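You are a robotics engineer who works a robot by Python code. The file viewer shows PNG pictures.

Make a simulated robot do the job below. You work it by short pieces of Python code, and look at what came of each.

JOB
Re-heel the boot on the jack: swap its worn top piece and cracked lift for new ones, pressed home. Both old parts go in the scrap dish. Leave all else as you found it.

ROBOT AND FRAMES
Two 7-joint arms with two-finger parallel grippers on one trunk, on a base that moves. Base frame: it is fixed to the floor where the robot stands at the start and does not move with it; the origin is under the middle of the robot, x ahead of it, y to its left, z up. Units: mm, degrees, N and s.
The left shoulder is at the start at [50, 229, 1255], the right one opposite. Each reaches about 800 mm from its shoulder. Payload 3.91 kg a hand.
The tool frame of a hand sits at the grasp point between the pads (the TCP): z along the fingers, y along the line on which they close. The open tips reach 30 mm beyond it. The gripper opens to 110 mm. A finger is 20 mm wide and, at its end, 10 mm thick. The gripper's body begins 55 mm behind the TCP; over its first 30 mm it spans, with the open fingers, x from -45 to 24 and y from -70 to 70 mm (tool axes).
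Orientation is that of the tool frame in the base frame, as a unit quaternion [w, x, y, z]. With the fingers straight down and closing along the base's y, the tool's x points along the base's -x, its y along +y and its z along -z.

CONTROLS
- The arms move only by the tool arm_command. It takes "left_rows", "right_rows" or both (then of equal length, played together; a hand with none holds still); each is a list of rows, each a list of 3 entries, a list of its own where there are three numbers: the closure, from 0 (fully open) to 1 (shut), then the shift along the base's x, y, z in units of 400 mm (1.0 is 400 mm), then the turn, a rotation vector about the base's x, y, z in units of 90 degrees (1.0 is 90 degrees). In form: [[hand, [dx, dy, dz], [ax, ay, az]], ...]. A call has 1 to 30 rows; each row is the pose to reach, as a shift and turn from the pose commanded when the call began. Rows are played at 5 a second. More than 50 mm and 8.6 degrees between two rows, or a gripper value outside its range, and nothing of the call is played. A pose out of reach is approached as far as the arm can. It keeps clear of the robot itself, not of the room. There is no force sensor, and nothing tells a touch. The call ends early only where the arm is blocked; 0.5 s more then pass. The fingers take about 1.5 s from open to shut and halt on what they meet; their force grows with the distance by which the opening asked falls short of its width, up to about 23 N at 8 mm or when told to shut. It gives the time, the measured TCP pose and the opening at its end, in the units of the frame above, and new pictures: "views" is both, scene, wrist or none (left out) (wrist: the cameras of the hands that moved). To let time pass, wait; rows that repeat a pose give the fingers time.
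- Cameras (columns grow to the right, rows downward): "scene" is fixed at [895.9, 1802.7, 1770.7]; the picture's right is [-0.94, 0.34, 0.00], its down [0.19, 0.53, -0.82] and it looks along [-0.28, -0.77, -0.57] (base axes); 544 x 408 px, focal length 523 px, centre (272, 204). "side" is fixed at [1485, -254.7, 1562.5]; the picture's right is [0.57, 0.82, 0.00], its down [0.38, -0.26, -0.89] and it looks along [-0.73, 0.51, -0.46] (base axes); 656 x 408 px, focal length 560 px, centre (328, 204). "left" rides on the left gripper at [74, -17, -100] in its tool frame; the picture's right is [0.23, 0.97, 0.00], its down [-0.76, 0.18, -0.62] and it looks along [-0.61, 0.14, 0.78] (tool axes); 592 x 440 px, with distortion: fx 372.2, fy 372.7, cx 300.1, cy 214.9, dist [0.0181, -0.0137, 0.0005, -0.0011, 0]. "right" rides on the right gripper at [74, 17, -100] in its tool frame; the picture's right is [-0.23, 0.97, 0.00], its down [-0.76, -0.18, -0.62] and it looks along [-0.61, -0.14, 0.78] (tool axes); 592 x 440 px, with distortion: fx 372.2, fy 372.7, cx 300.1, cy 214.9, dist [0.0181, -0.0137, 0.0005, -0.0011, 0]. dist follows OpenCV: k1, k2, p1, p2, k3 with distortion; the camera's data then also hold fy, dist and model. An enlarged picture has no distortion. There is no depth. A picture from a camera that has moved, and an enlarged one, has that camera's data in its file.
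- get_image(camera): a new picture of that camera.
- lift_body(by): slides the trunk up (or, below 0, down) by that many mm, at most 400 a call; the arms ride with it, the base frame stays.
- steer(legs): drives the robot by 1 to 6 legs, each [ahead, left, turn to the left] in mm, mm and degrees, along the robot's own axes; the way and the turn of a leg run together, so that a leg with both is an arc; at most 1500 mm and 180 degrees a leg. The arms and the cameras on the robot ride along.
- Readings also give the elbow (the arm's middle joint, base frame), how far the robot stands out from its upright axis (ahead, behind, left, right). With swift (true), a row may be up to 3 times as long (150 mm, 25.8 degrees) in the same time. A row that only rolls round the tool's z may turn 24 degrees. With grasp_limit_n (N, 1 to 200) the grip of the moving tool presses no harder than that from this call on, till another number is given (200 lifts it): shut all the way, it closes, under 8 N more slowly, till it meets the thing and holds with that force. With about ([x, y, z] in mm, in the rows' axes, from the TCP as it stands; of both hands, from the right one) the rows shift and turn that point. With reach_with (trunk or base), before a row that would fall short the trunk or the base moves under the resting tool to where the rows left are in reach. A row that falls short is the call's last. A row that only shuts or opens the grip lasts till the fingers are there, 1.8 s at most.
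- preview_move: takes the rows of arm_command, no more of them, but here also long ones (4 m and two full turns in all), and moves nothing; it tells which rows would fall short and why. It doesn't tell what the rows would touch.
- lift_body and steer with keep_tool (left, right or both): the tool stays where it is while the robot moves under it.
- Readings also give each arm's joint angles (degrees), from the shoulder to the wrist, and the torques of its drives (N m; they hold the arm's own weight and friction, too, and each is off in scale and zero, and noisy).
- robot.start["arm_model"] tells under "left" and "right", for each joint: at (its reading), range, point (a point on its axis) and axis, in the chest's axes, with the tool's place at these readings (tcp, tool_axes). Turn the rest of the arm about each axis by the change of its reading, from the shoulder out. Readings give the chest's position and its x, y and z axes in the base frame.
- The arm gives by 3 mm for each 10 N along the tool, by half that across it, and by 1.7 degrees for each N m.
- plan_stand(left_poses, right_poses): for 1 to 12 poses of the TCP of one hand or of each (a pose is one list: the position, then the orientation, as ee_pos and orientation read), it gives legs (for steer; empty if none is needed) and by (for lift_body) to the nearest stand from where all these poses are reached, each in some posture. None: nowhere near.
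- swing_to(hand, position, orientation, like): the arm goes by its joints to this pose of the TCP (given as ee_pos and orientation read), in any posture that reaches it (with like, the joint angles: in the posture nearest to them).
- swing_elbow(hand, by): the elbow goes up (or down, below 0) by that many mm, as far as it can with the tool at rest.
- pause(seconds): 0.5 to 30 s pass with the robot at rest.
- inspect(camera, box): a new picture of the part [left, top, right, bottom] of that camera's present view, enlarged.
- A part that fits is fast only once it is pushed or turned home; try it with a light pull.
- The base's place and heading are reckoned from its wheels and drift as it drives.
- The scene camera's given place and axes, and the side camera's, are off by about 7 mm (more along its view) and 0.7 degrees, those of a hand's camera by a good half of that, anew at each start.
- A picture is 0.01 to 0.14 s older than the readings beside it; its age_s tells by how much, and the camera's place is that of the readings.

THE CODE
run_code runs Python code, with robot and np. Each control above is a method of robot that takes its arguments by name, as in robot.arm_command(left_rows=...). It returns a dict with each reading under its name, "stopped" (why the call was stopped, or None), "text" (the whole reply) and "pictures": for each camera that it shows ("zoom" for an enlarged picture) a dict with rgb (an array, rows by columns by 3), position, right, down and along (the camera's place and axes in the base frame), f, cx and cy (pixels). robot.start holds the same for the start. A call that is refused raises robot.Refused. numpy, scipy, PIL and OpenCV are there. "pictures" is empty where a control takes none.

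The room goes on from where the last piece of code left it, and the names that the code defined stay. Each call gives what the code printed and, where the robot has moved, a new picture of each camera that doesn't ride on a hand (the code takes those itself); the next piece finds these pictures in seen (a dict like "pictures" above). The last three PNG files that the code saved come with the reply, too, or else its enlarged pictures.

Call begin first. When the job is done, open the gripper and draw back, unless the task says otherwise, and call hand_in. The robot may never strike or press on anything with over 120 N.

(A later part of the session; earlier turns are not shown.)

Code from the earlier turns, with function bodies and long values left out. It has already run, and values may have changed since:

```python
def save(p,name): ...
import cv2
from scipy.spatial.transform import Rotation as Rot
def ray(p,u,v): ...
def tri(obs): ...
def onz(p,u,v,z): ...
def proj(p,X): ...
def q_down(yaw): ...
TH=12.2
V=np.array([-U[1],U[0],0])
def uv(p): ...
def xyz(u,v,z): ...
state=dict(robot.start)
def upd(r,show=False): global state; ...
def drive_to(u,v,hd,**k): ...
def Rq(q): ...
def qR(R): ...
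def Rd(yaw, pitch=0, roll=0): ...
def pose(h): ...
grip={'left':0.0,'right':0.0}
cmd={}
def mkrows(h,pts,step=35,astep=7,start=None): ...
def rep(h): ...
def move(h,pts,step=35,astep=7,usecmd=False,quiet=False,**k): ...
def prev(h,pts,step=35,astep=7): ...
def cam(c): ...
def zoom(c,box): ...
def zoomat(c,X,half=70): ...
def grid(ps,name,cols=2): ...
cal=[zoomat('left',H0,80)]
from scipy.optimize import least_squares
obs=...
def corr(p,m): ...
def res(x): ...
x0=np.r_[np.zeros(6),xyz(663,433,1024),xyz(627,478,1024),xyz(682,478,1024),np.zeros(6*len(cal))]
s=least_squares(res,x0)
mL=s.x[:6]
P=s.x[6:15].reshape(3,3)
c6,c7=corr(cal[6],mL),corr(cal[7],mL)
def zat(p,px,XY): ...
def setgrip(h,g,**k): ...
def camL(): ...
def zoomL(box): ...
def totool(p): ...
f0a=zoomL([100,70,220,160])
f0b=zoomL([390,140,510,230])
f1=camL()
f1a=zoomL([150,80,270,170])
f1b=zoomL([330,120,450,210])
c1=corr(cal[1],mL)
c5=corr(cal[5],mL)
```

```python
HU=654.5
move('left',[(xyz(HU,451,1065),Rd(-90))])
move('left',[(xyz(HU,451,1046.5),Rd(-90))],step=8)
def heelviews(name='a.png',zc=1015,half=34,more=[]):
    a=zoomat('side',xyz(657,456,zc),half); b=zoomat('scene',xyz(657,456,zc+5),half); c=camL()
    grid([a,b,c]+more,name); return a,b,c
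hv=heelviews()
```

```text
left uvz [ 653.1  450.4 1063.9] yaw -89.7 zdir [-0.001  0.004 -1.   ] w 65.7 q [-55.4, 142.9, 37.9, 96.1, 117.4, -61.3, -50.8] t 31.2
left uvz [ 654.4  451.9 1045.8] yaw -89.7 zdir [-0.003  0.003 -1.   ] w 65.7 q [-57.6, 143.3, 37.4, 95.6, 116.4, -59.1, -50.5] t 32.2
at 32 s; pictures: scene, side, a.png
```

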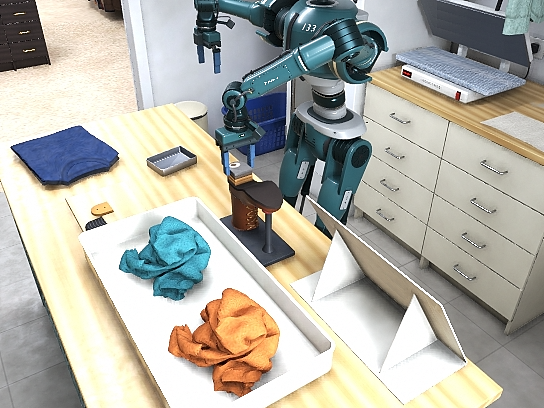

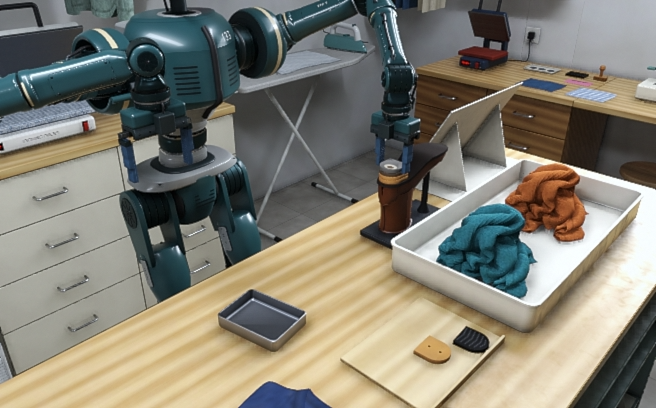

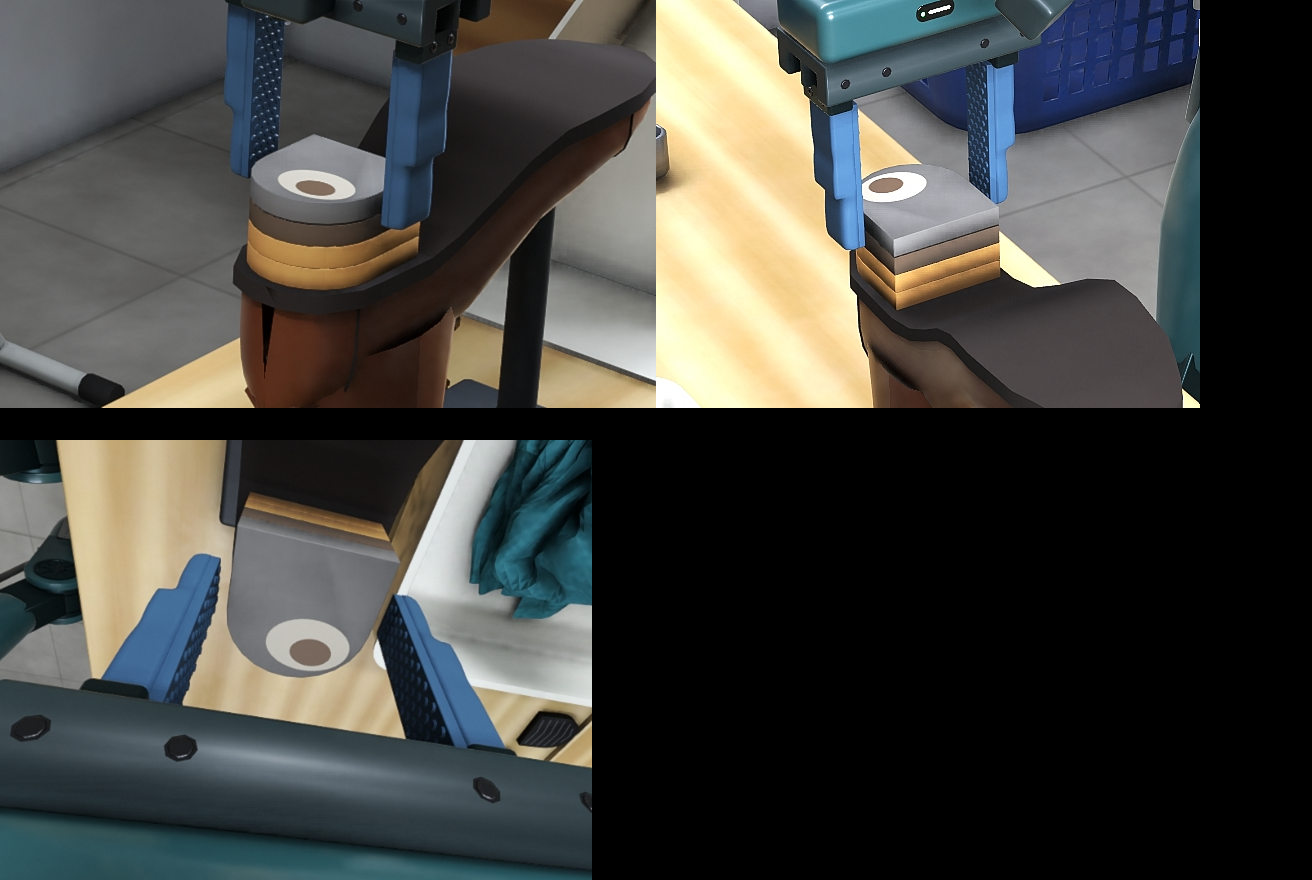

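```python
move('left',[(xyz(HU,451,1100),None),(xyz(600,430,1230),Rd(-45))])
try:
    r=upd(robot.swing_to(hand='left',position=list(map(float,xyz(600,430,1220))),orientation=qR(Rd(-45)),like=[85,35,-75,100,-70,95,-60]),True)
except robot.Refused as e: print(e)
```

```text
left uvz [ 601.4  429.5 1229.3] yaw -45.4 zdir [ 0.003  0.005 -1.   ] w 65.7 q [-36.4, 138.2, 48.2, 102.1, 126.0, -83.0, -2.1] t 34.5
clock: 40.3
left_ee_pos: [494.5, 547.8, 1219.5]
left_orientation: [0.001, 0.282, 0.959, -0.001]
left_width: 65.7
left_joint angles: [113.4, 51.0, -92.6, 103.2, -71.9, 101.5, -171.5]
left_joint torques: [11.08, -2.08, 5.03, -1.29, -0.09, 0.11, -0.02]
left_elbow: [264.5, 726.1, 1341.8]
right_ee_pos: [482.0, 40.7, 1150.8]
right_orientation: [0.0, -0.109, 0.994, 0.001]
right_width: 110.0
right_joint angles: [94.7, 71.0, -76.5, 134.0, -76.3, 101.7, -115.5]
right_joint torques: [6.28, -0.7, 5.59, -1.2, 0.05, 0.09, 0.1]
right_elbow: [400.0, -241.3, 1272.9]
trunk travel left (down, up): [-479.0, 24.0]
robot x, y, heading: [126.9, 230.5, 12.1]
stands out: [489.0, 295.0, 520.0, 578.0]
chest position: [122.1, 227.2, 1260.7]
chest axes: [[0.9768, 0.2139, 0.0001], [-0.2139, 0.9768, 0.0], [-0.0001, -0.0001, 1.0]]
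at 40 s; pictures: scene, side
```

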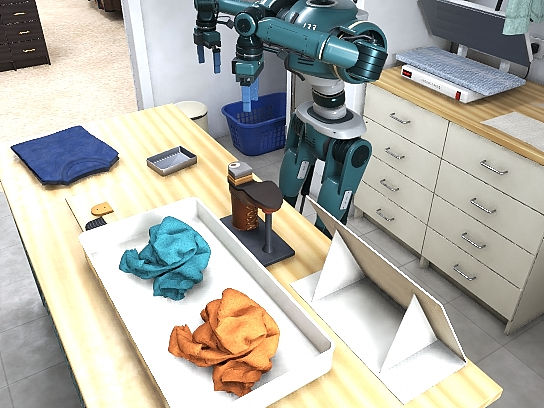

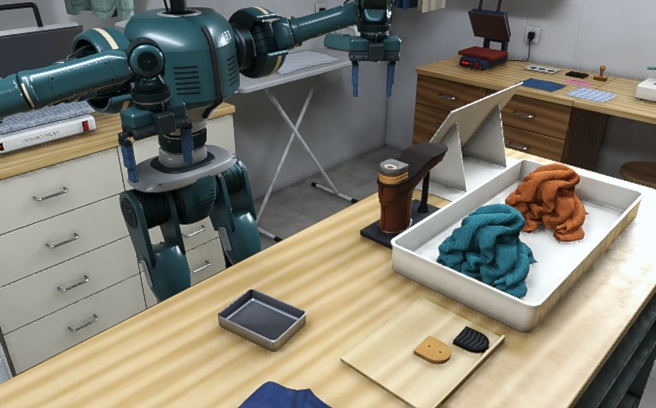

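```python
try:
    r=upd(robot.swing_to(hand='left',position=list(map(float,xyz(600,430,1220))),orientation=qR(Rd(-45)),like=[113,51,-92,103,108,-101,8]),True)
except robot.Refused as e: print(e)
prev('left',[(xyz(HU,451,1100),Rd(-90)),(xyz(HU,451,1020),None)])
```

```text
clock: 45.9
left_ee_pos: [495.8, 546.7, 1220.7]
left_orientation: [0.0, 0.282, 0.959, -0.001]
left_width: 65.7
left_joint angles: [111.1, 50.9, -89.7, 103.1, 107.1, -103.1, 9.1]
left_joint torques: [11.09, -1.77, 4.97, -1.81, -0.02, -0.13, -0.13]
left_elbow: [267.7, 726.0, 1337.1]
right_ee_pos: [482.1, 40.8, 1150.9]
right_orientation: [0.0, -0.109, 0.994, 0.001]
right_width: 110.0
right_joint angles: [96.0, 71.2, -78.1, 134.0, -76.2, 101.1, -115.6]
right_joint torques: [6.89, -0.86, 5.73, -1.83, 0.07, 0.12, 0.12]
right_elbow: [397.1, -238.4, 1276.7]
trunk travel left (down, up): [-479.0, 24.0]
robot x, y, heading: [126.9, 230.5, 12.1]
stands out: [489.0, 295.0, 519.0, 578.0]
chest position: [123.2, 227.1, 1260.6]
chest axes: [[0.9768, 0.2139, 0.0], [-0.2139, 0.9768, 0.0], [0.0, 0.0, 1.0]]
every row is in reach
at 46 s; pictures: scene, side
```

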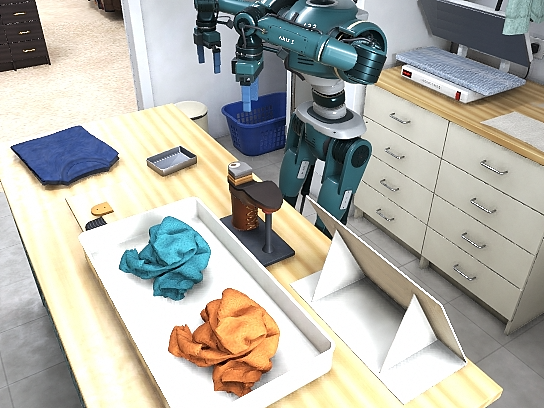

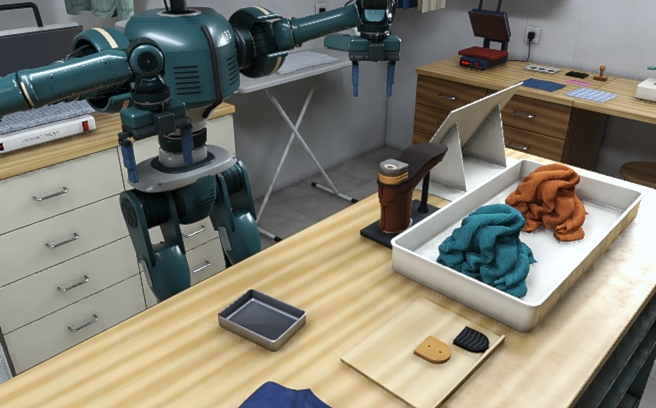

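```python
move('left',[(xyz(HU,451,1100),Rd(-90))])
move('left',[(xyz(HU,451,1062),Rd(-90))],step=15)
c=camL(); print(proj(c,[xyz(626.4,477.4,1024.4),xyz(682.4,477.4,1024.4)]))
zz=zoomL([200,30,440,210]); im=np.array(zz['rgb']).astype(np.uint8).copy()
for q in proj(zz,[xyz(626.4,477.4,1024.4),xyz(682.4,477.4,1024.4),xyz(662,432.4,1024.6)]): cv2.circle(im,tuple(int(round(a)) for a in q),3,(255,0,0),1)
move('left',[(xyz(HU,451,1046.5),Rd(-90))],step=8)
setgrip('left',1.0)
hv=heelviews(more=[im])
```

```text
left uvz [ 654.2  451.7 1098.7] yaw -90.2 zdir [-0.004  0.002 -1.   ] w 65.7 q [95.3, 50.0, -92.2, 95.7, 93.7, -91.7, -44.7] t 47.6
left uvz [ 653.8  450.4 1062.4] yaw -90.1 zdir [ 0.005 -0.003 -1.   ] w 65.7 q [91.3, 50.3, -93.2, 96.4, 90.5, -87.3, -44.2] t 48.8
[[250.526  71.997]
 [396.622 105.675]]
left uvz [ 655.4  451.4 1047.3] yaw -89.6 zdir [-0.006  0.001 -1.   ] w 65.7 q [89.6, 49.9, -93.8, 95.6, 89.4, -86.1, -44.0] t 49.6
left width 55.3
at 51 s; pictures: scene, side, a.png
```

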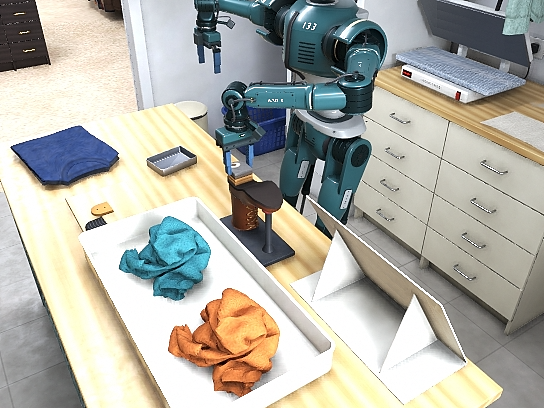

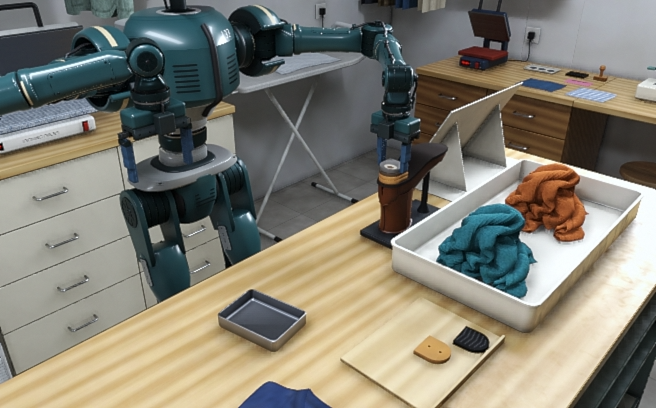

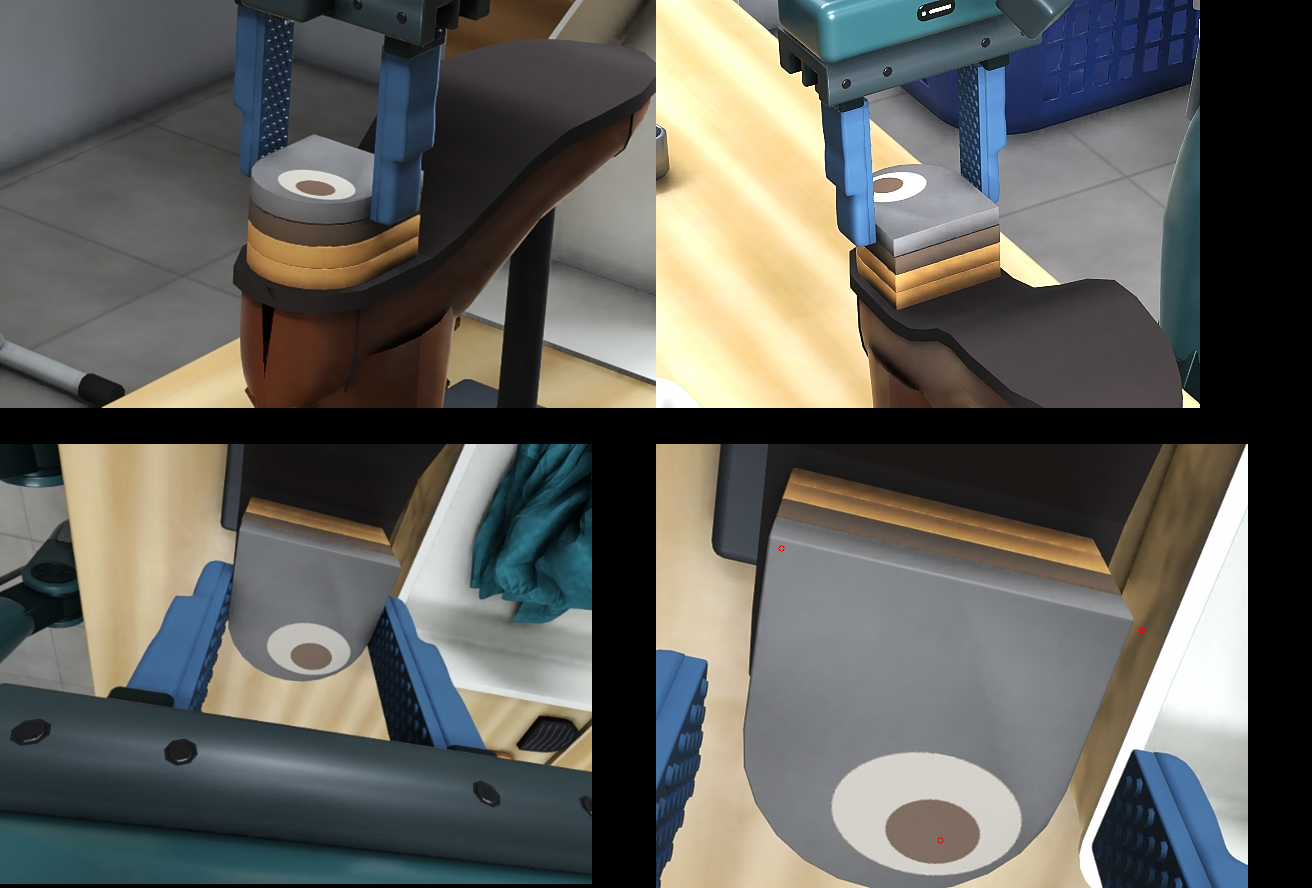

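```python
a=zoomat('side',xyz(670,452,1015),14); b=zoomat('scene',xyz(675,460,1020),14); c=zoomL([190,60,310,150]); d=zoomL([330,100,450,190])
grid([a,b,c,d],'a.png'); rep('left'); print(state['left_joint torques'])
```

```text
left uvz [ 655.   451.4 1047. ] yaw -89.6 zdir [-0.007  0.002 -1.   ] w 55.3 q [89.7, 49.8, -94.6, 95.4, 89.5, -85.5, -44.1] t 50.9
[12.84, 0.33, 6.23, -1.14, -0.55, 0.35, -0.11]
at 51 s; pictures: a.png
```

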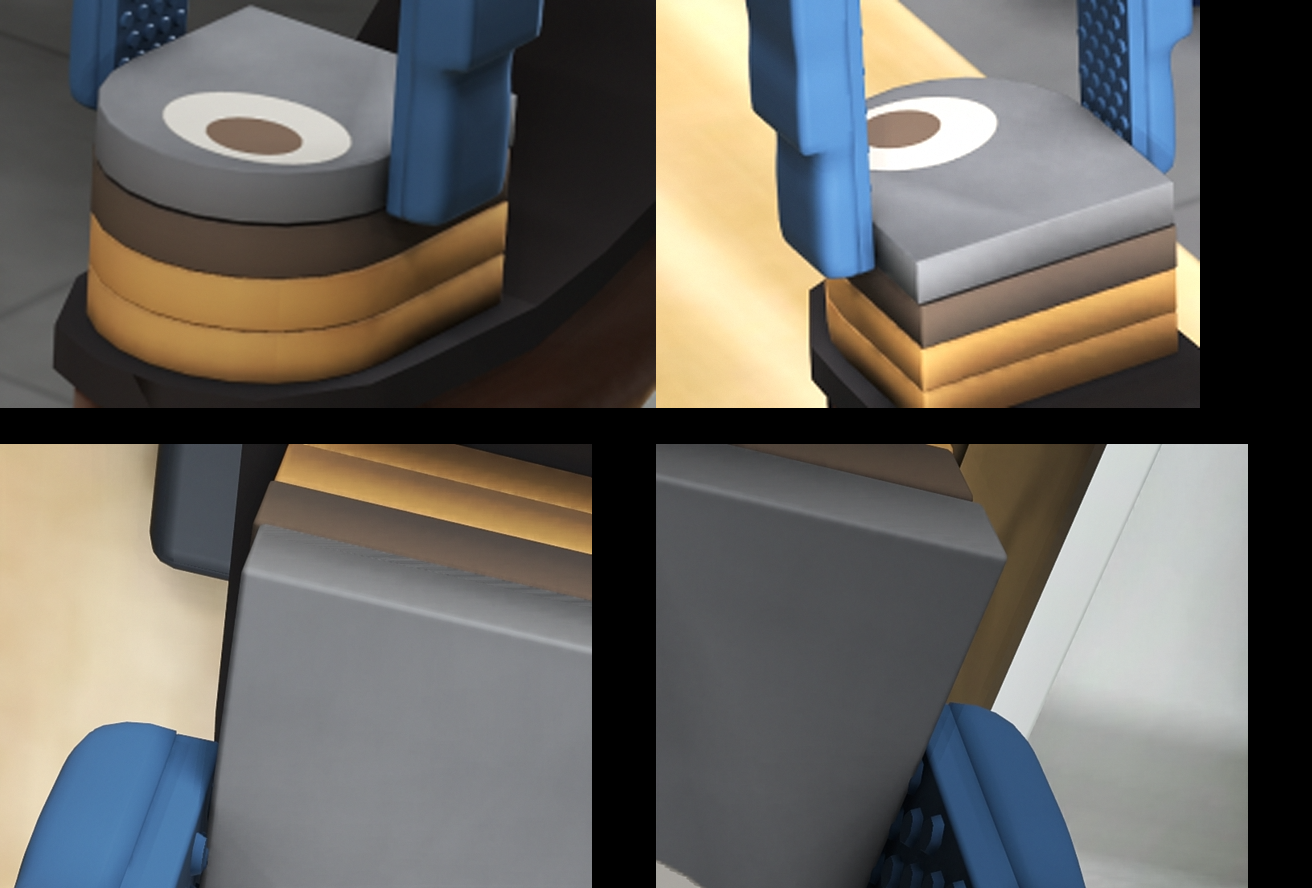

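```python
setgrip('left',1-66/110)
def nudge(h,du=0,dv=0,dz=0,dyaw=0,n=1,hold=0,quiet=False,**k):
    d=xyz(du,dv,dz); rv=np.array([0,0,dyaw/90])
    rows=[[grip[h],list(map(float,d*i/n/400)),list(map(float,rv*i/n))] for i in range(1,n+1)]
    rows+=[rows[-1]]*hold
    r=upd(robot.arm_command(**{h+'_rows':rows},**k))
    if h in cmd: cmd[h]=(cmd[h][0]+d,Rot.from_rotvec(rv*np.pi/2)*cmd[h][1])
    if not quiet:
        print(h,'uvz',uv(pose(h)[0]).round(1),'cmd',uv(cmd[h][0]).round(1),'w',state[h+'_width'],'tq',state[h+'_joint torques'])
    return r
nudge('left',du=-1.2,dz=2.5)
setgrip('left',1.0)
nudge('left',dz=6,n=4)
hv=heelviews(half=22)
```

```text
left width 66.1
left uvz [ 653.7  450.7 1049.7] cmd [ 653.3  451.  1049. ] w 66.1 tq [12.31, 0.94, 5.82, 0.12, 0.06, -0.1, -0.09]
left width 55.7
left uvz [ 654.3  451.3 1054.4] cmd [ 653.3  451.  1055. ] w 55.7 tq [11.61, 0.77, 5.7, -0.17, 0.0, 0.03, -0.12]
at 54 s; pictures: scene, side, a.png
```

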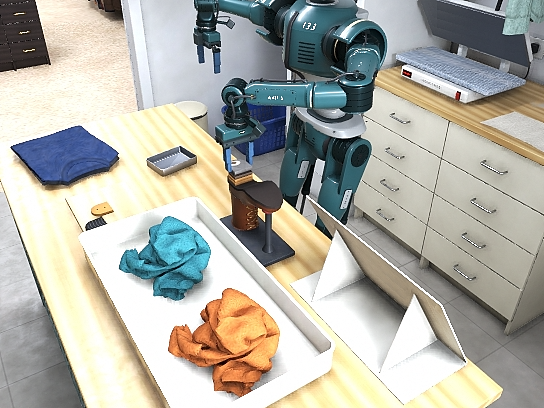

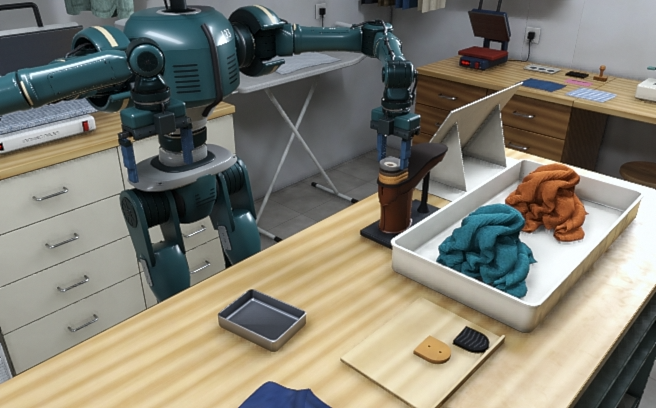

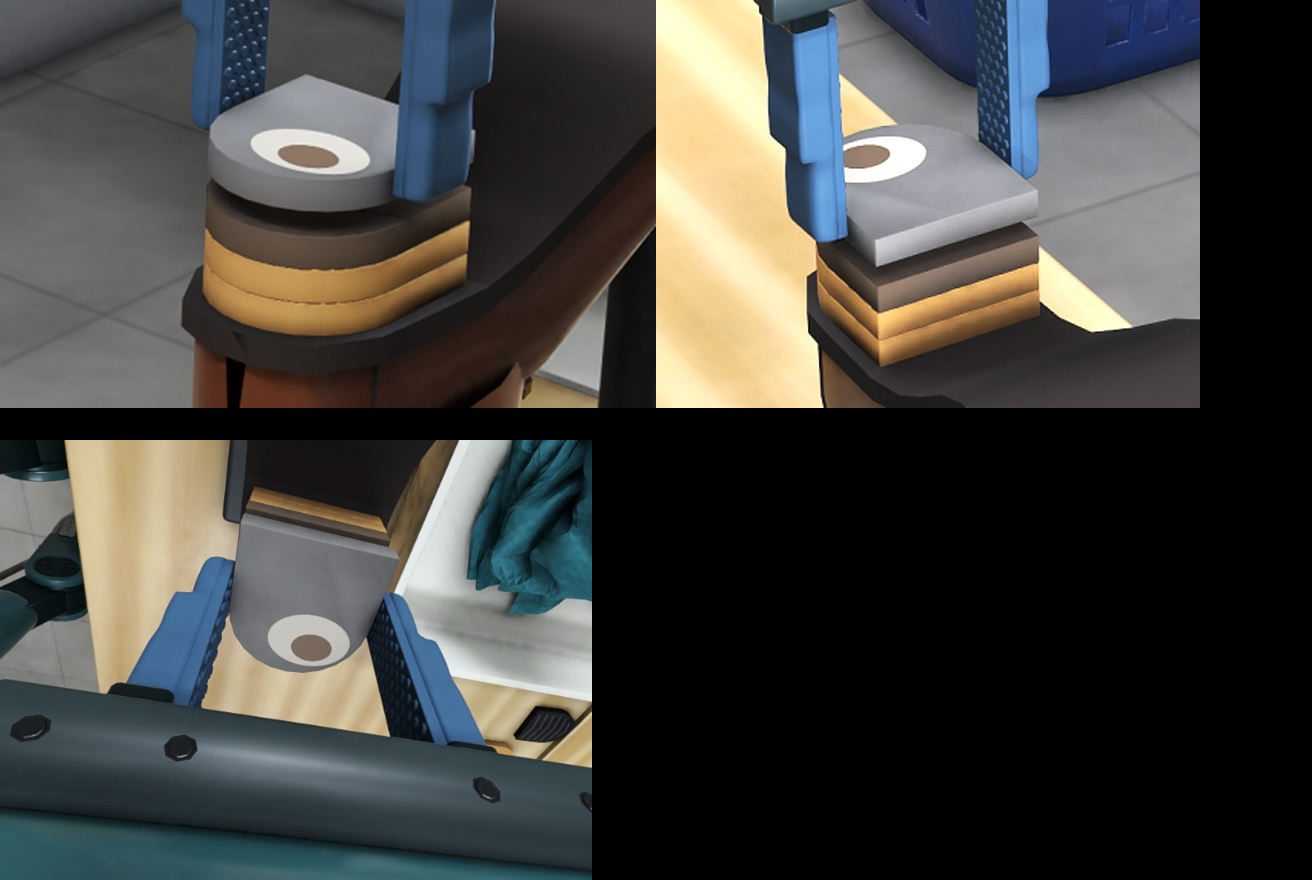

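```python
ref_top=zoomL([200,30,440,250]); ref_top_cmd=cmd['left']
nudge('left',dz=14,n=5)
nudge('left',dz=25,n=3)
hv=heelviews(half=24,zc=1030)
prev('left',[(xyz(660,300,1095),Rd(-60)),(xyz(688,20,1000),Rd(-90)),(xyz(688,20,870),None)])
prev('left',[(xyz(660,300,1095),Rd(-60)),(xyz(688,20,1000),Rd(-60,20)),(xyz(688,20,870),None)])
```

```text
left uvz [ 653.7  452.1 1068.5] cmd [ 653.3  451.  1069. ] w 55.7 tq [12.63, 0.96, 5.98, -0.02, -0.01, -0.1, -0.08]
left uvz [ 653.7  451.5 1094.7] cmd [ 653.3  451.  1094. ] w 55.7 tq [12.39, -0.24, 5.81, -0.71, 0.04, -0.14, -0.09]
left hand would fall short: row 13, 14, 15, 16, 17, 18 (row 13: joint 2 at its end (1 is at the shoulder); short by 4.0 mm and 0.0 degrees; no clear posture reaches the last pose from here; it does with the base 71.0 mm ahead and -71.0 to the left; with reach_with the robot looks for a place from which the rows are in reach)
every row is in reach
at 57 s; pictures: scene, side, a.png
```

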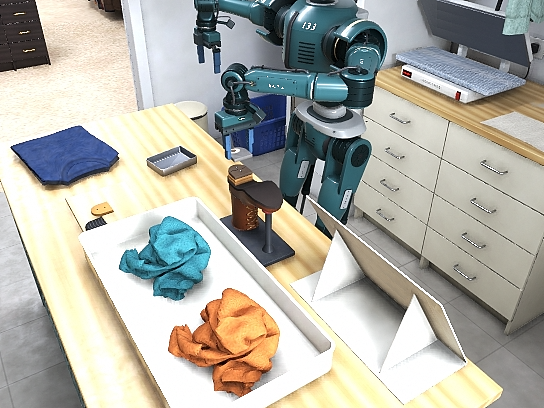

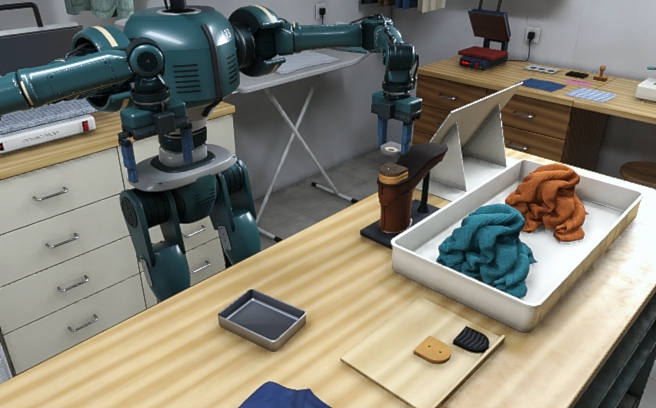

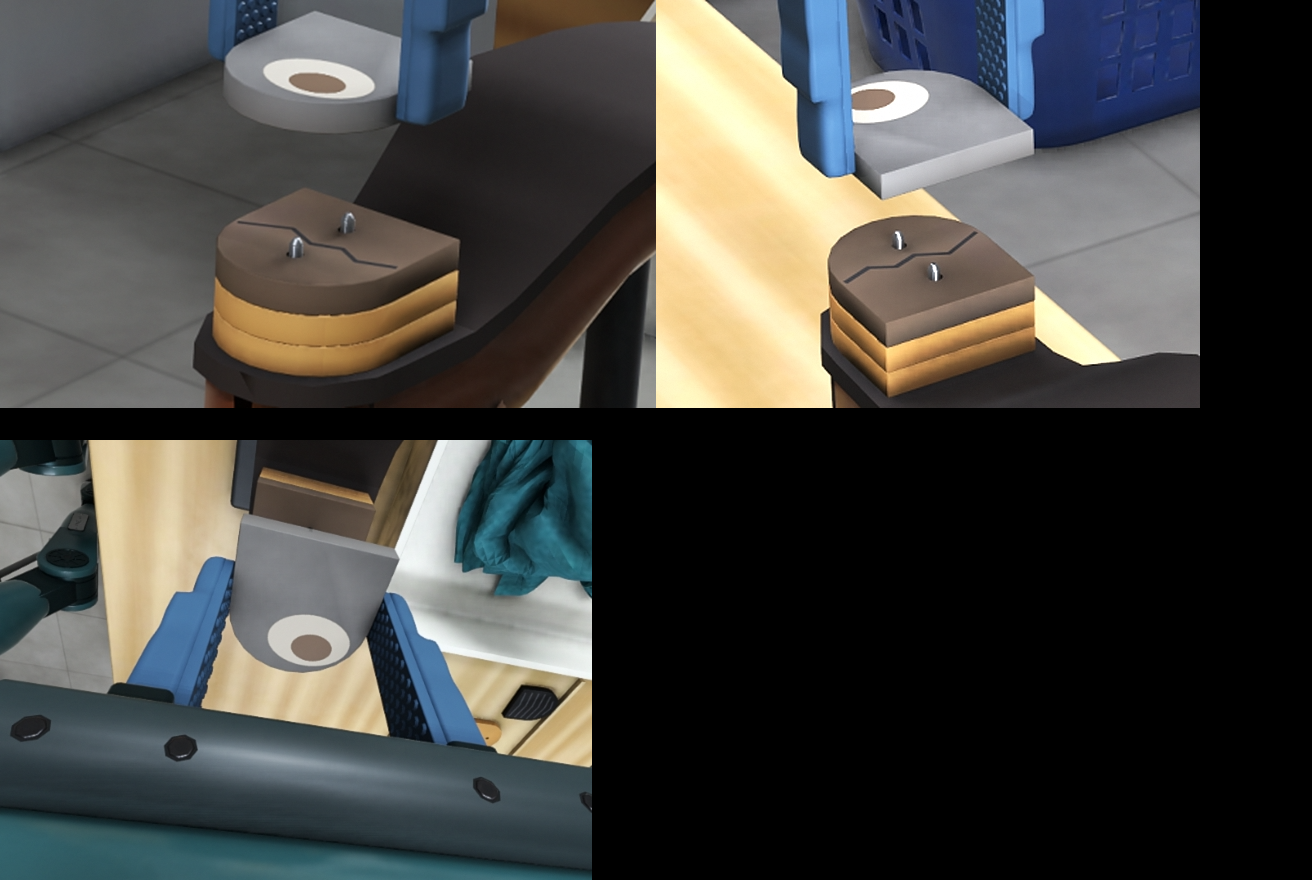

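```python
move('left',[(xyz(640,400,1130),None),(xyz(560,330,1130),Rd(-45))])
prev('right',[(xyz(450,-80,1130),Rd(60))])
move('right',[(xyz(450,-80,1130),Rd(60))])
Rr1=cam('right');save(Rr1,'a.png')
```

```text
left uvz [ 558.7  331.9 1129. ] yaw -45.2 zdir [-0.001  0.007 -1.   ] w 55.7 q [100.6, 40.6, -91.2, 115.4, 99.5, -91.9, 29.3] t 59.0
every row is in reach
right uvz [ 451.7  -78.1 1128.8] yaw 57.2 zdir [ 0.006 -0.004 -1.   ] w 110.0 q [50.4, 71.3, -32.8, 140.7, -83.1, 111.2, -172.5] t 61.7
at 62 s; pictures: scene, side, a.png
```

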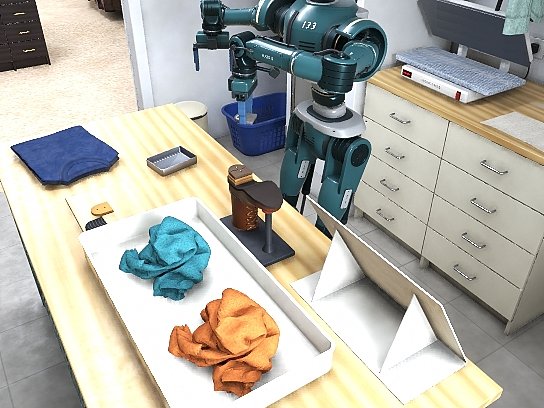

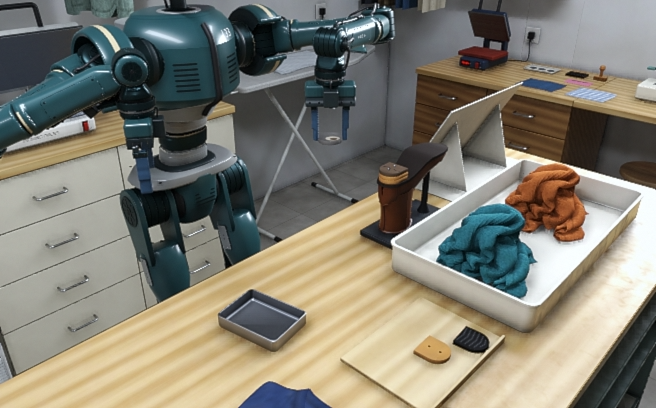

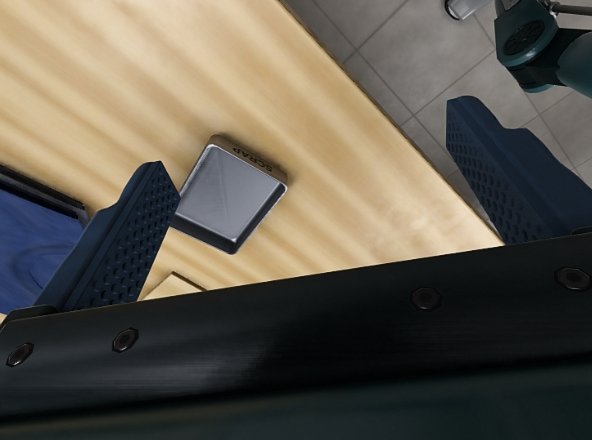

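```python
def onv(p,u,v,vv):
    o,d=ray(p,u,v); return uv(o+d*(vv-o@V)/(d@V))
for vv in (20,50,80): print(vv,onv(Rr1,523,40,vv),onv(Rr1,496,55,vv),onv(Rr1,560,78,vv))
print('toe',uv(onz(Rr1,447,10,30)))
print('edge',uv(onz(Rr1,283,2,824)),uv(onz(Rr1,500,240,824)))
print('dish',[uv(onz(Rr1,*a,851)).round(0) for a in [(210,143),(289,186),(234,255)]])
move('right',[(xyz(480,-120,1150),Rd(0))])
a=zoom('scene',[260,90,400,240]);b=zoom('side',[100,130,290,310]);grid([a,b],'a.png')
for pit in (0,20,30,45):
    r=robot.plan_stand(left_poses=[list(xyz(1027,232,860))+qR(Rd(0,pit))]); print(pit,r['text'])
```

```text
20 [341.676  20.    960.544] [357.888  20.    953.124] [ 349.044   20.    1020.52 ]
50 [330.345  50.    906.837] [349.777  50.    897.943] [339.176  50.    978.727]
80 [319.013  80.    853.13 ] [341.666  80.    842.762] [329.308  80.    936.935]
toe [259.659 308.375  30.   ]
edge [ 457.266 -100.426  824.   ] [461.056 334.122 824.   ]
dish [array([614., -67., 851.]), array([594.,  36., 851.]), array([735.,  61., 851.])]
right uvz [ 480.7 -120.4 1149.8] yaw -0.3 zdir [ 0.003  0.006 -1.   ] w 110.0 q [55.5, 77.5, -35.3, 131.6, -81.2, 109.9, -127.4] t 63.9
0 legs: [[75.0, 0.0, 0.0], [0.0, 0.0, -60.0]]
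by: -200.0
20 legs: [[75.0, 0.0, 0.0], [0.0, 0.0, -60.0]]
by: -200.0
30 legs: [[75.0, 0.0, 0.0], [0.0, 0.0, -60.0]]
by: -100.0
45 legs: [[75.0, -75.0, 0.0], [0.0, 0.0, -30.0]]
by: -200.0
at 64 s; pictures: scene, side, a.png
```

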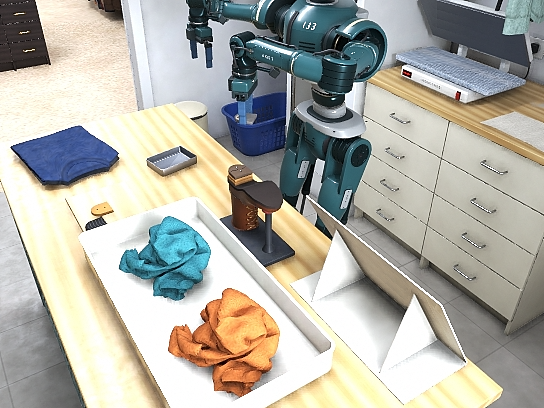

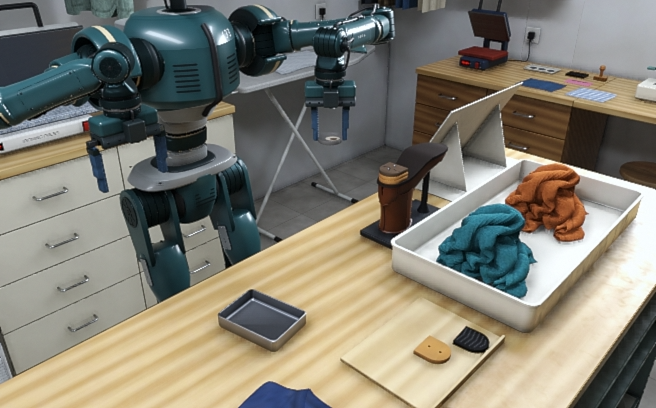

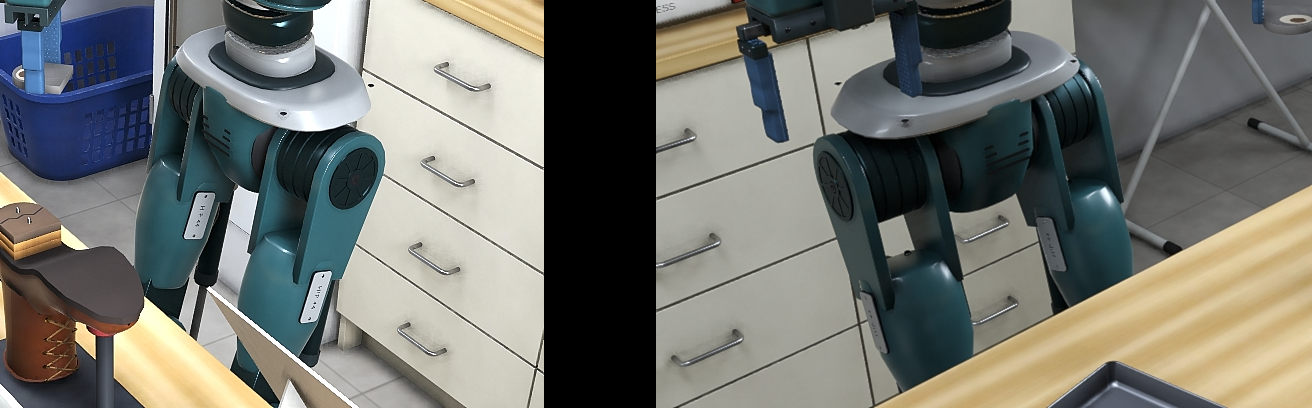

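```python
print(onv(Rr1,523,40,280),onv(Rr1,496,55,300),onv(Rr1,496,55,330))
r=drive_to(272,70,TH)
rep('left')
prev('left',[(xyz(660,0,1000),Rd(10)),(xyz(660,0,865),None)])
prev('left',[(xyz(720,10,1000),Rd(10)),(xyz(720,10,865),None)])
```

```text
[243.471 280.    495.085] [282.187 300.    438.102] [274.076 330.    382.922]
clock: 65.7
left_ee_pos: [602.3, 339.3, 1129.9]
left_orientation: [0.001, 0.286, 0.958, 0.002]
left_width: 55.7
left_joint angles: [100.0, 40.7, -91.0, 115.5, 99.0, -91.9, 29.3]
left_joint torques: [10.92, 0.28, 5.57, -0.59, -0.09, 0.1, -0.09]
left_elbow: [445.2, 593.0, 1310.5]
right_ee_pos: [617.9, -119.1, 1151.0]
right_orientation: [0.001, -0.104, 0.995, 0.002]
right_width: 110.0
right_joint angles: [55.5, 77.5, -35.3, 131.6, -81.1, 110.0, -127.6]
right_joint torques: [5.99, 4.33, 5.71, -1.01, -0.05, 0.22, 0.17]
right_elbow: [478.0, -367.8, 1236.2]
trunk travel left (down, up): [-485.0, 18.0]
robot x, y, heading: [248.1, 127.6, 12.2]
stands out: [448.0, 295.0, 475.0, 597.0]
chest position: [246.8, 127.1, 1264.9]
chest axes: [[0.9774, 0.2114, 0.0005], [-0.2114, 0.9774, -0.001], [-0.0006, 0.0008, 1.0]]
left uvz [ 660.4  204.4 1129.9] yaw -45.4 zdir [ 0.004  0.003 -1.   ] w 55.7 q [100.0, 40.7, -91.0, 115.5, 99.0, -91.9, 29.3] t 65.7
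every row is in reach
every row is in reach
at 66 s; pictures: scene, side
```

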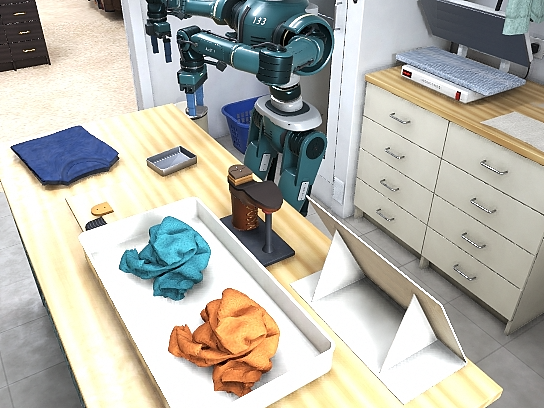

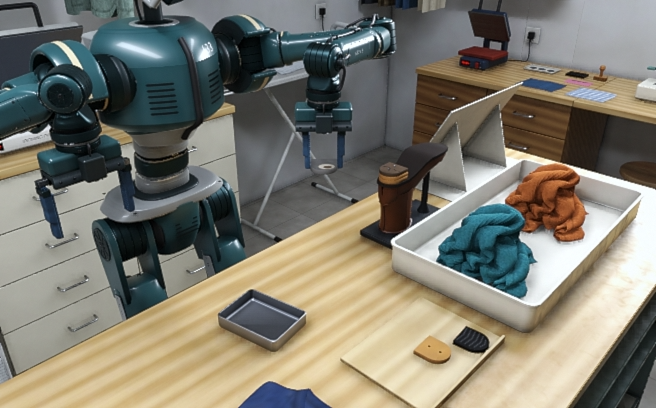

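```python
move('left',[(xyz(690,100,1020),Rd(0))]); D1=camL()
move('left',[(xyz(700,5,960),Rd(10))]); D2=camL()
grid([D1,D2],'a.png')
```

```text
left uvz [ 690.    98.7 1020.2] yaw 0.1 zdir [-0.001  0.006 -1.   ] w 55.7 q [88.4, 19.8, -98.5, 99.0, 87.2, -81.6, 79.6] t 67.6
left uvz [699.7   6.9 961.4] yaw 9.7 zdir [-0.    -0.004 -1.   ] w 55.7 q [81.5, 2.1, -100.5, 79.6, 83.5, -77.7, 88.8] t 68.9
at 69 s; pictures: scene, side, a.png
```

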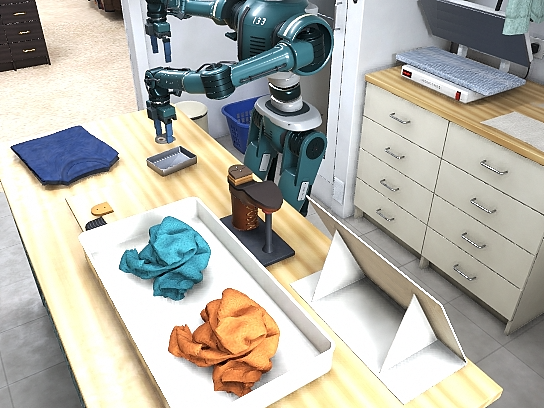

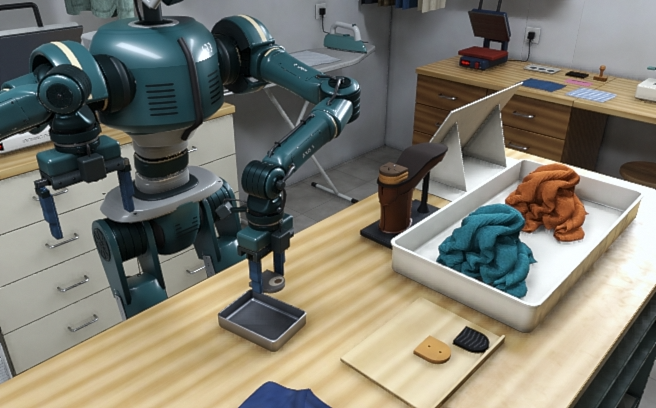

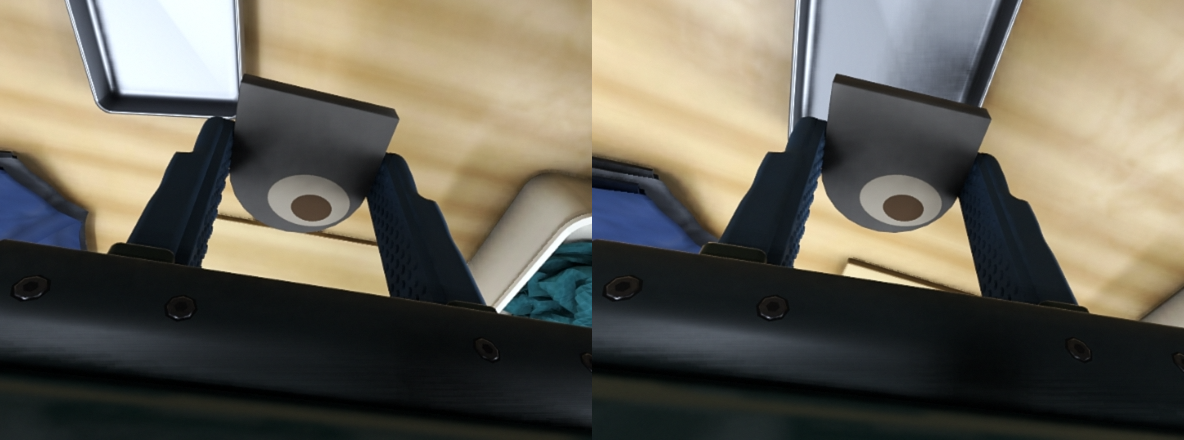

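```python
for z in (845,850,855):
    print(z,[uv(onz(D1,*a,z))[:2].round(0) for a in [(67,0),(96,102),(110,113),(230,119),(239,0),(242,70)]])
    print(z,[uv(onz(D2,*a,z))[:2].round(0) for a in [(205,0),(198,130),(428,0),(391,100)]])
```

```text
845 [array([692., -56.]), array([758., -45.]), array([765., -35.]), array([749.,  55.]), array([667.,  52.]), array([710.,  59.])]
845 [array([680., -59.]), array([751., -46.]), array([636.,  44.]), array([688.,  54.])]
850 [array([691., -53.]), array([756., -42.]), array([762., -33.]), array([747.,  55.]), array([666.,  52.]), array([708.,  59.])]
850 [array([679., -58.]), array([748., -45.]), array([636.,  43.]), array([686.,  52.])]
855 [array([689., -51.]), array([753., -40.]), array([760., -31.]), array([744.,  56.]), array([665.,  53.]), array([706.,  60.])]
855 [array([677., -57.]), array([745., -45.]), array([636.,  41.]), array([685.,  50.])]
at 69 s; pictures: none, as the robot has not moved
```

```python
dd=np.array([0.984,0.178]);nn=np.array([-0.178,0.984])
def dish(d,z): p=dd*d+nn*(-123.5); return xyz(p[0],p[1],z)
move('left',[(dish(697,900),Rd(10.2))])
move('left',[(dish(697,866),Rd(10.2))],step=10)
print(state['left_joint torques'])
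a=zoomat('side',dish(690,850),45); b=zoomat('scene',dish(690,850),35); grid([a,b,camL()],'a.png')
```

```text
left uvz [707.1   0.4 897.3] yaw 10.4 zdir [-0.    -0.008 -1.   ] w 55.7 q [75.4, -1.3, -104.4, 70.7, 80.5, -71.9, 85.6] t 69.8
left uvz [707.7   2.9 866.6] yaw 10.2 zdir [ 0.004 -0.    -1.   ] w 55.7 q [72.0, -2.6, -105.8, 66.6, 78.4, -69.7, 84.1] t 71.0
[13.06, -1.07, 4.57, 0.96, -0.03, 0.05, -0.02]
at 71 s; pictures: scene, side, a.png
```

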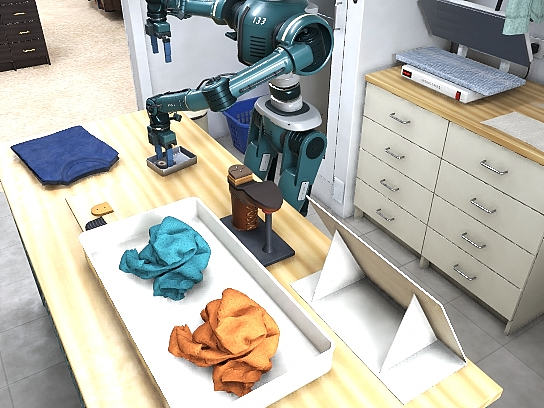

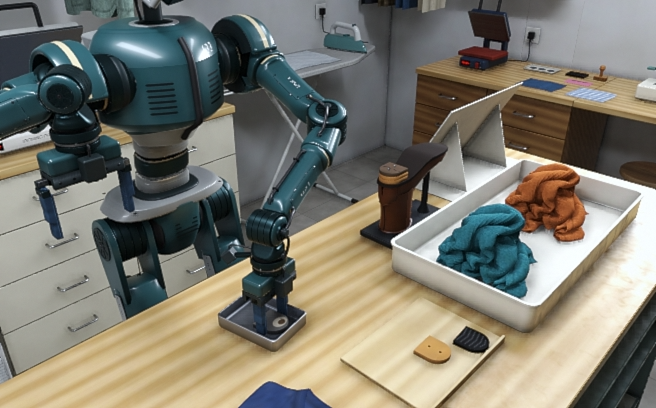

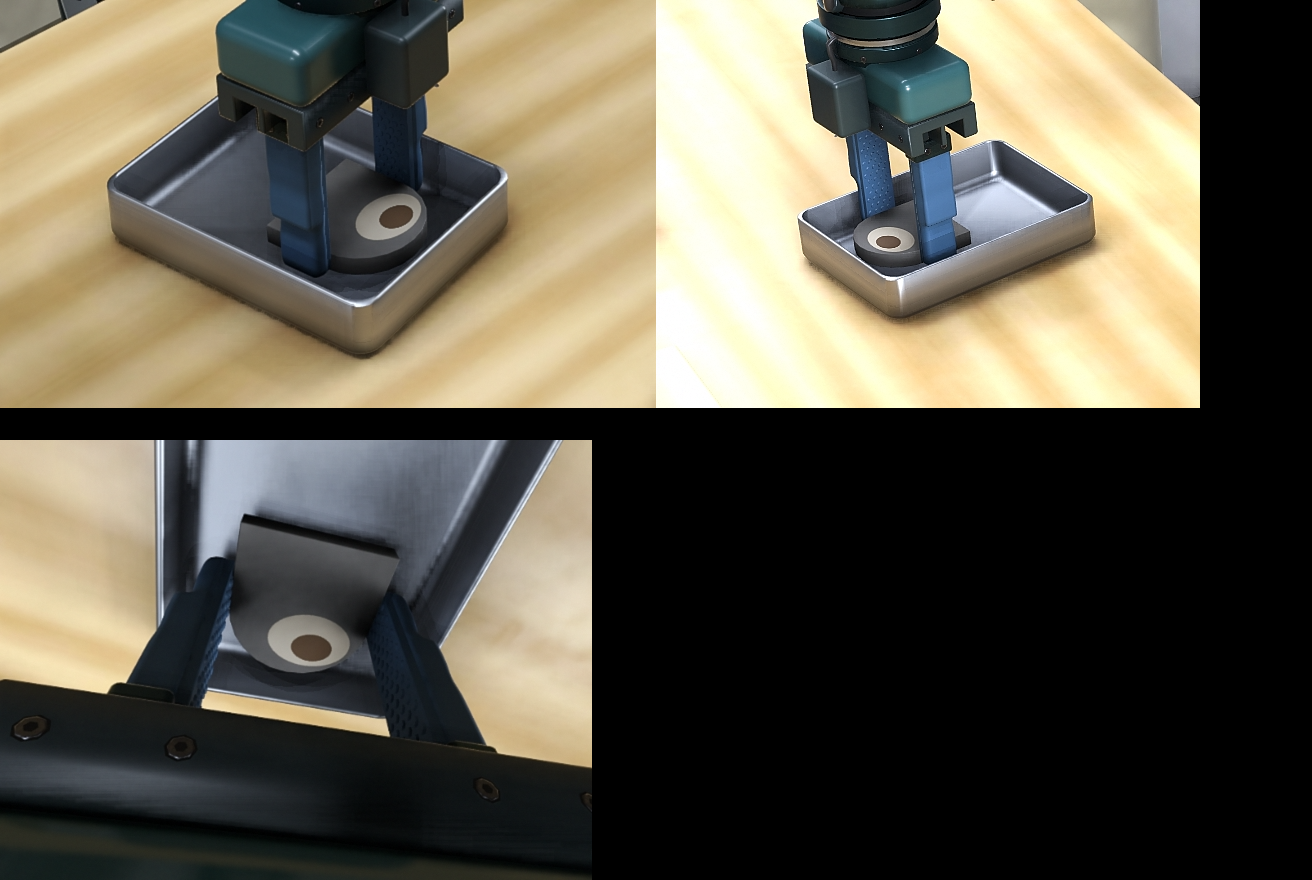

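```python
for i in range(4):
    nudge('left',dz=-2.5)
    if state['left_joint torques'][0]<11.0: break
a=zoomat('side',dish(700,840),30); grid([a,camL()],'a.png')
```

```text
left uvz [708.1   2.  864.6] cmd [707.8   2.5 863.5] w 55.7 tq [13.1, -2.02, 4.51, 1.03, -0.09, 0.05, -0.05]
left uvz [708.9   3.3 863.5] cmd [707.8   2.5 861. ] w 55.7 tq [12.68, -0.93, 4.58, 0.75, -0.06, 0.07, -0.12]
left uvz [710.8   3.9 861.4] cmd [707.8   2.5 858.5] w 55.7 tq [12.75, -1.96, 4.56, 0.8, -0.11, 0.07, -0.04]
left uvz [708.9   3.  857.6] cmd [707.8   2.5 856. ] w 55.7 tq [12.5, -2.04, 4.8, 0.61, -0.01, -0.06, -0.03]
at 73 s; pictures: scene, side, a.png
```

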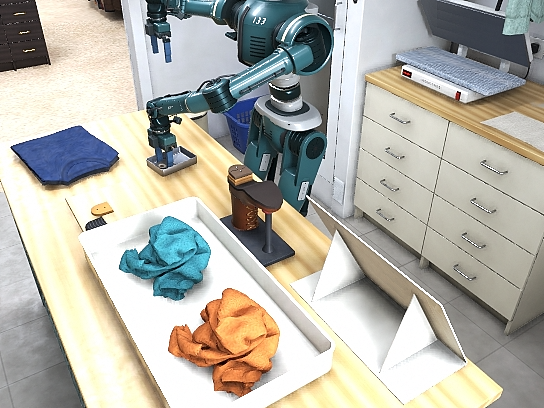

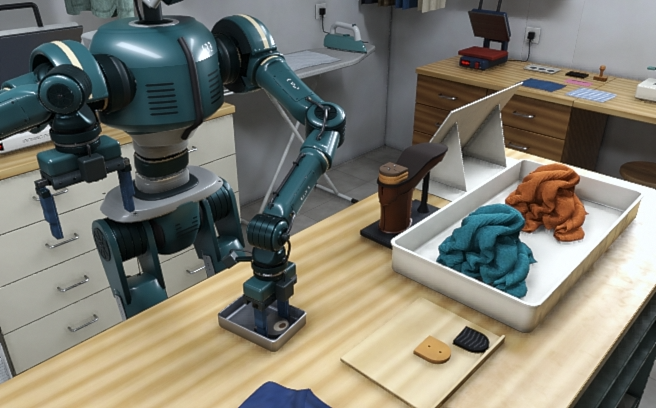

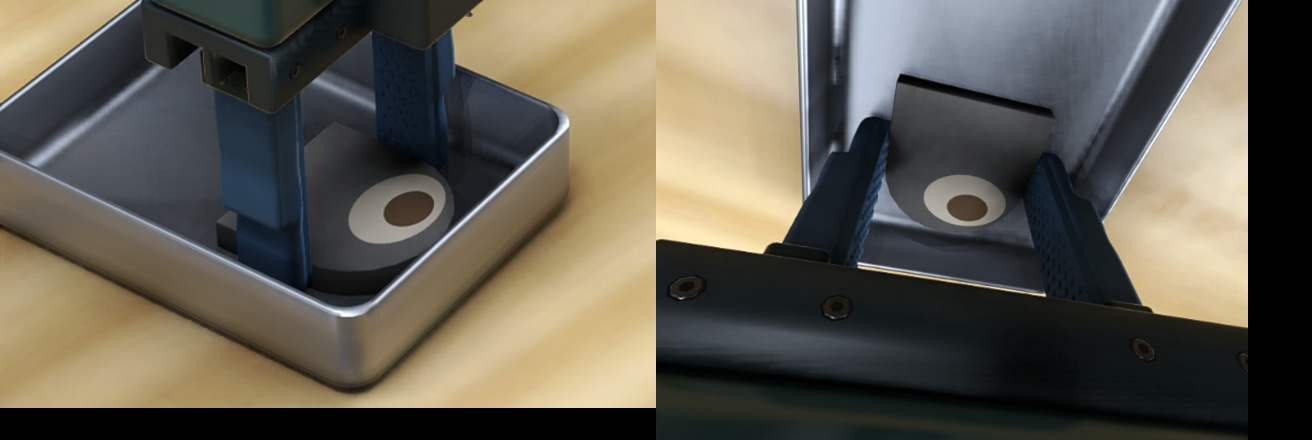

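```python
setgrip('left',1-68/110)
nudge('left',dz=60,n=4)
D3=camL(); a=zoomat('side',dish(680,840),40)
move('left',[(xyz(680,60,1100),Rd(0)),(xyz(650,330,1120),Rd(-60)),(xyz(654,465,1095),Rd(-90))])
c=camL(); zz=zoomL([180,30,440,225]); grid([a,D3,c,zz],'a.png')
```

```text
left width 68.3
left uvz [709.2   2.6 917.9] cmd [707.8   2.5 916. ] w 68.3 tq [12.7, -1.27, 5.06, 0.4, 0.04, -0.05, -0.13]
left uvz [ 653.8  465.3 1093.5] yaw -90.2 zdir [-0.003 -0.005 -1.   ] w 68.3 q [88.3, 81.0, -85.3, 111.5, 91.3, -92.8, -59.6] t 79.4
at 79 s; pictures: scene, side, a.png
```

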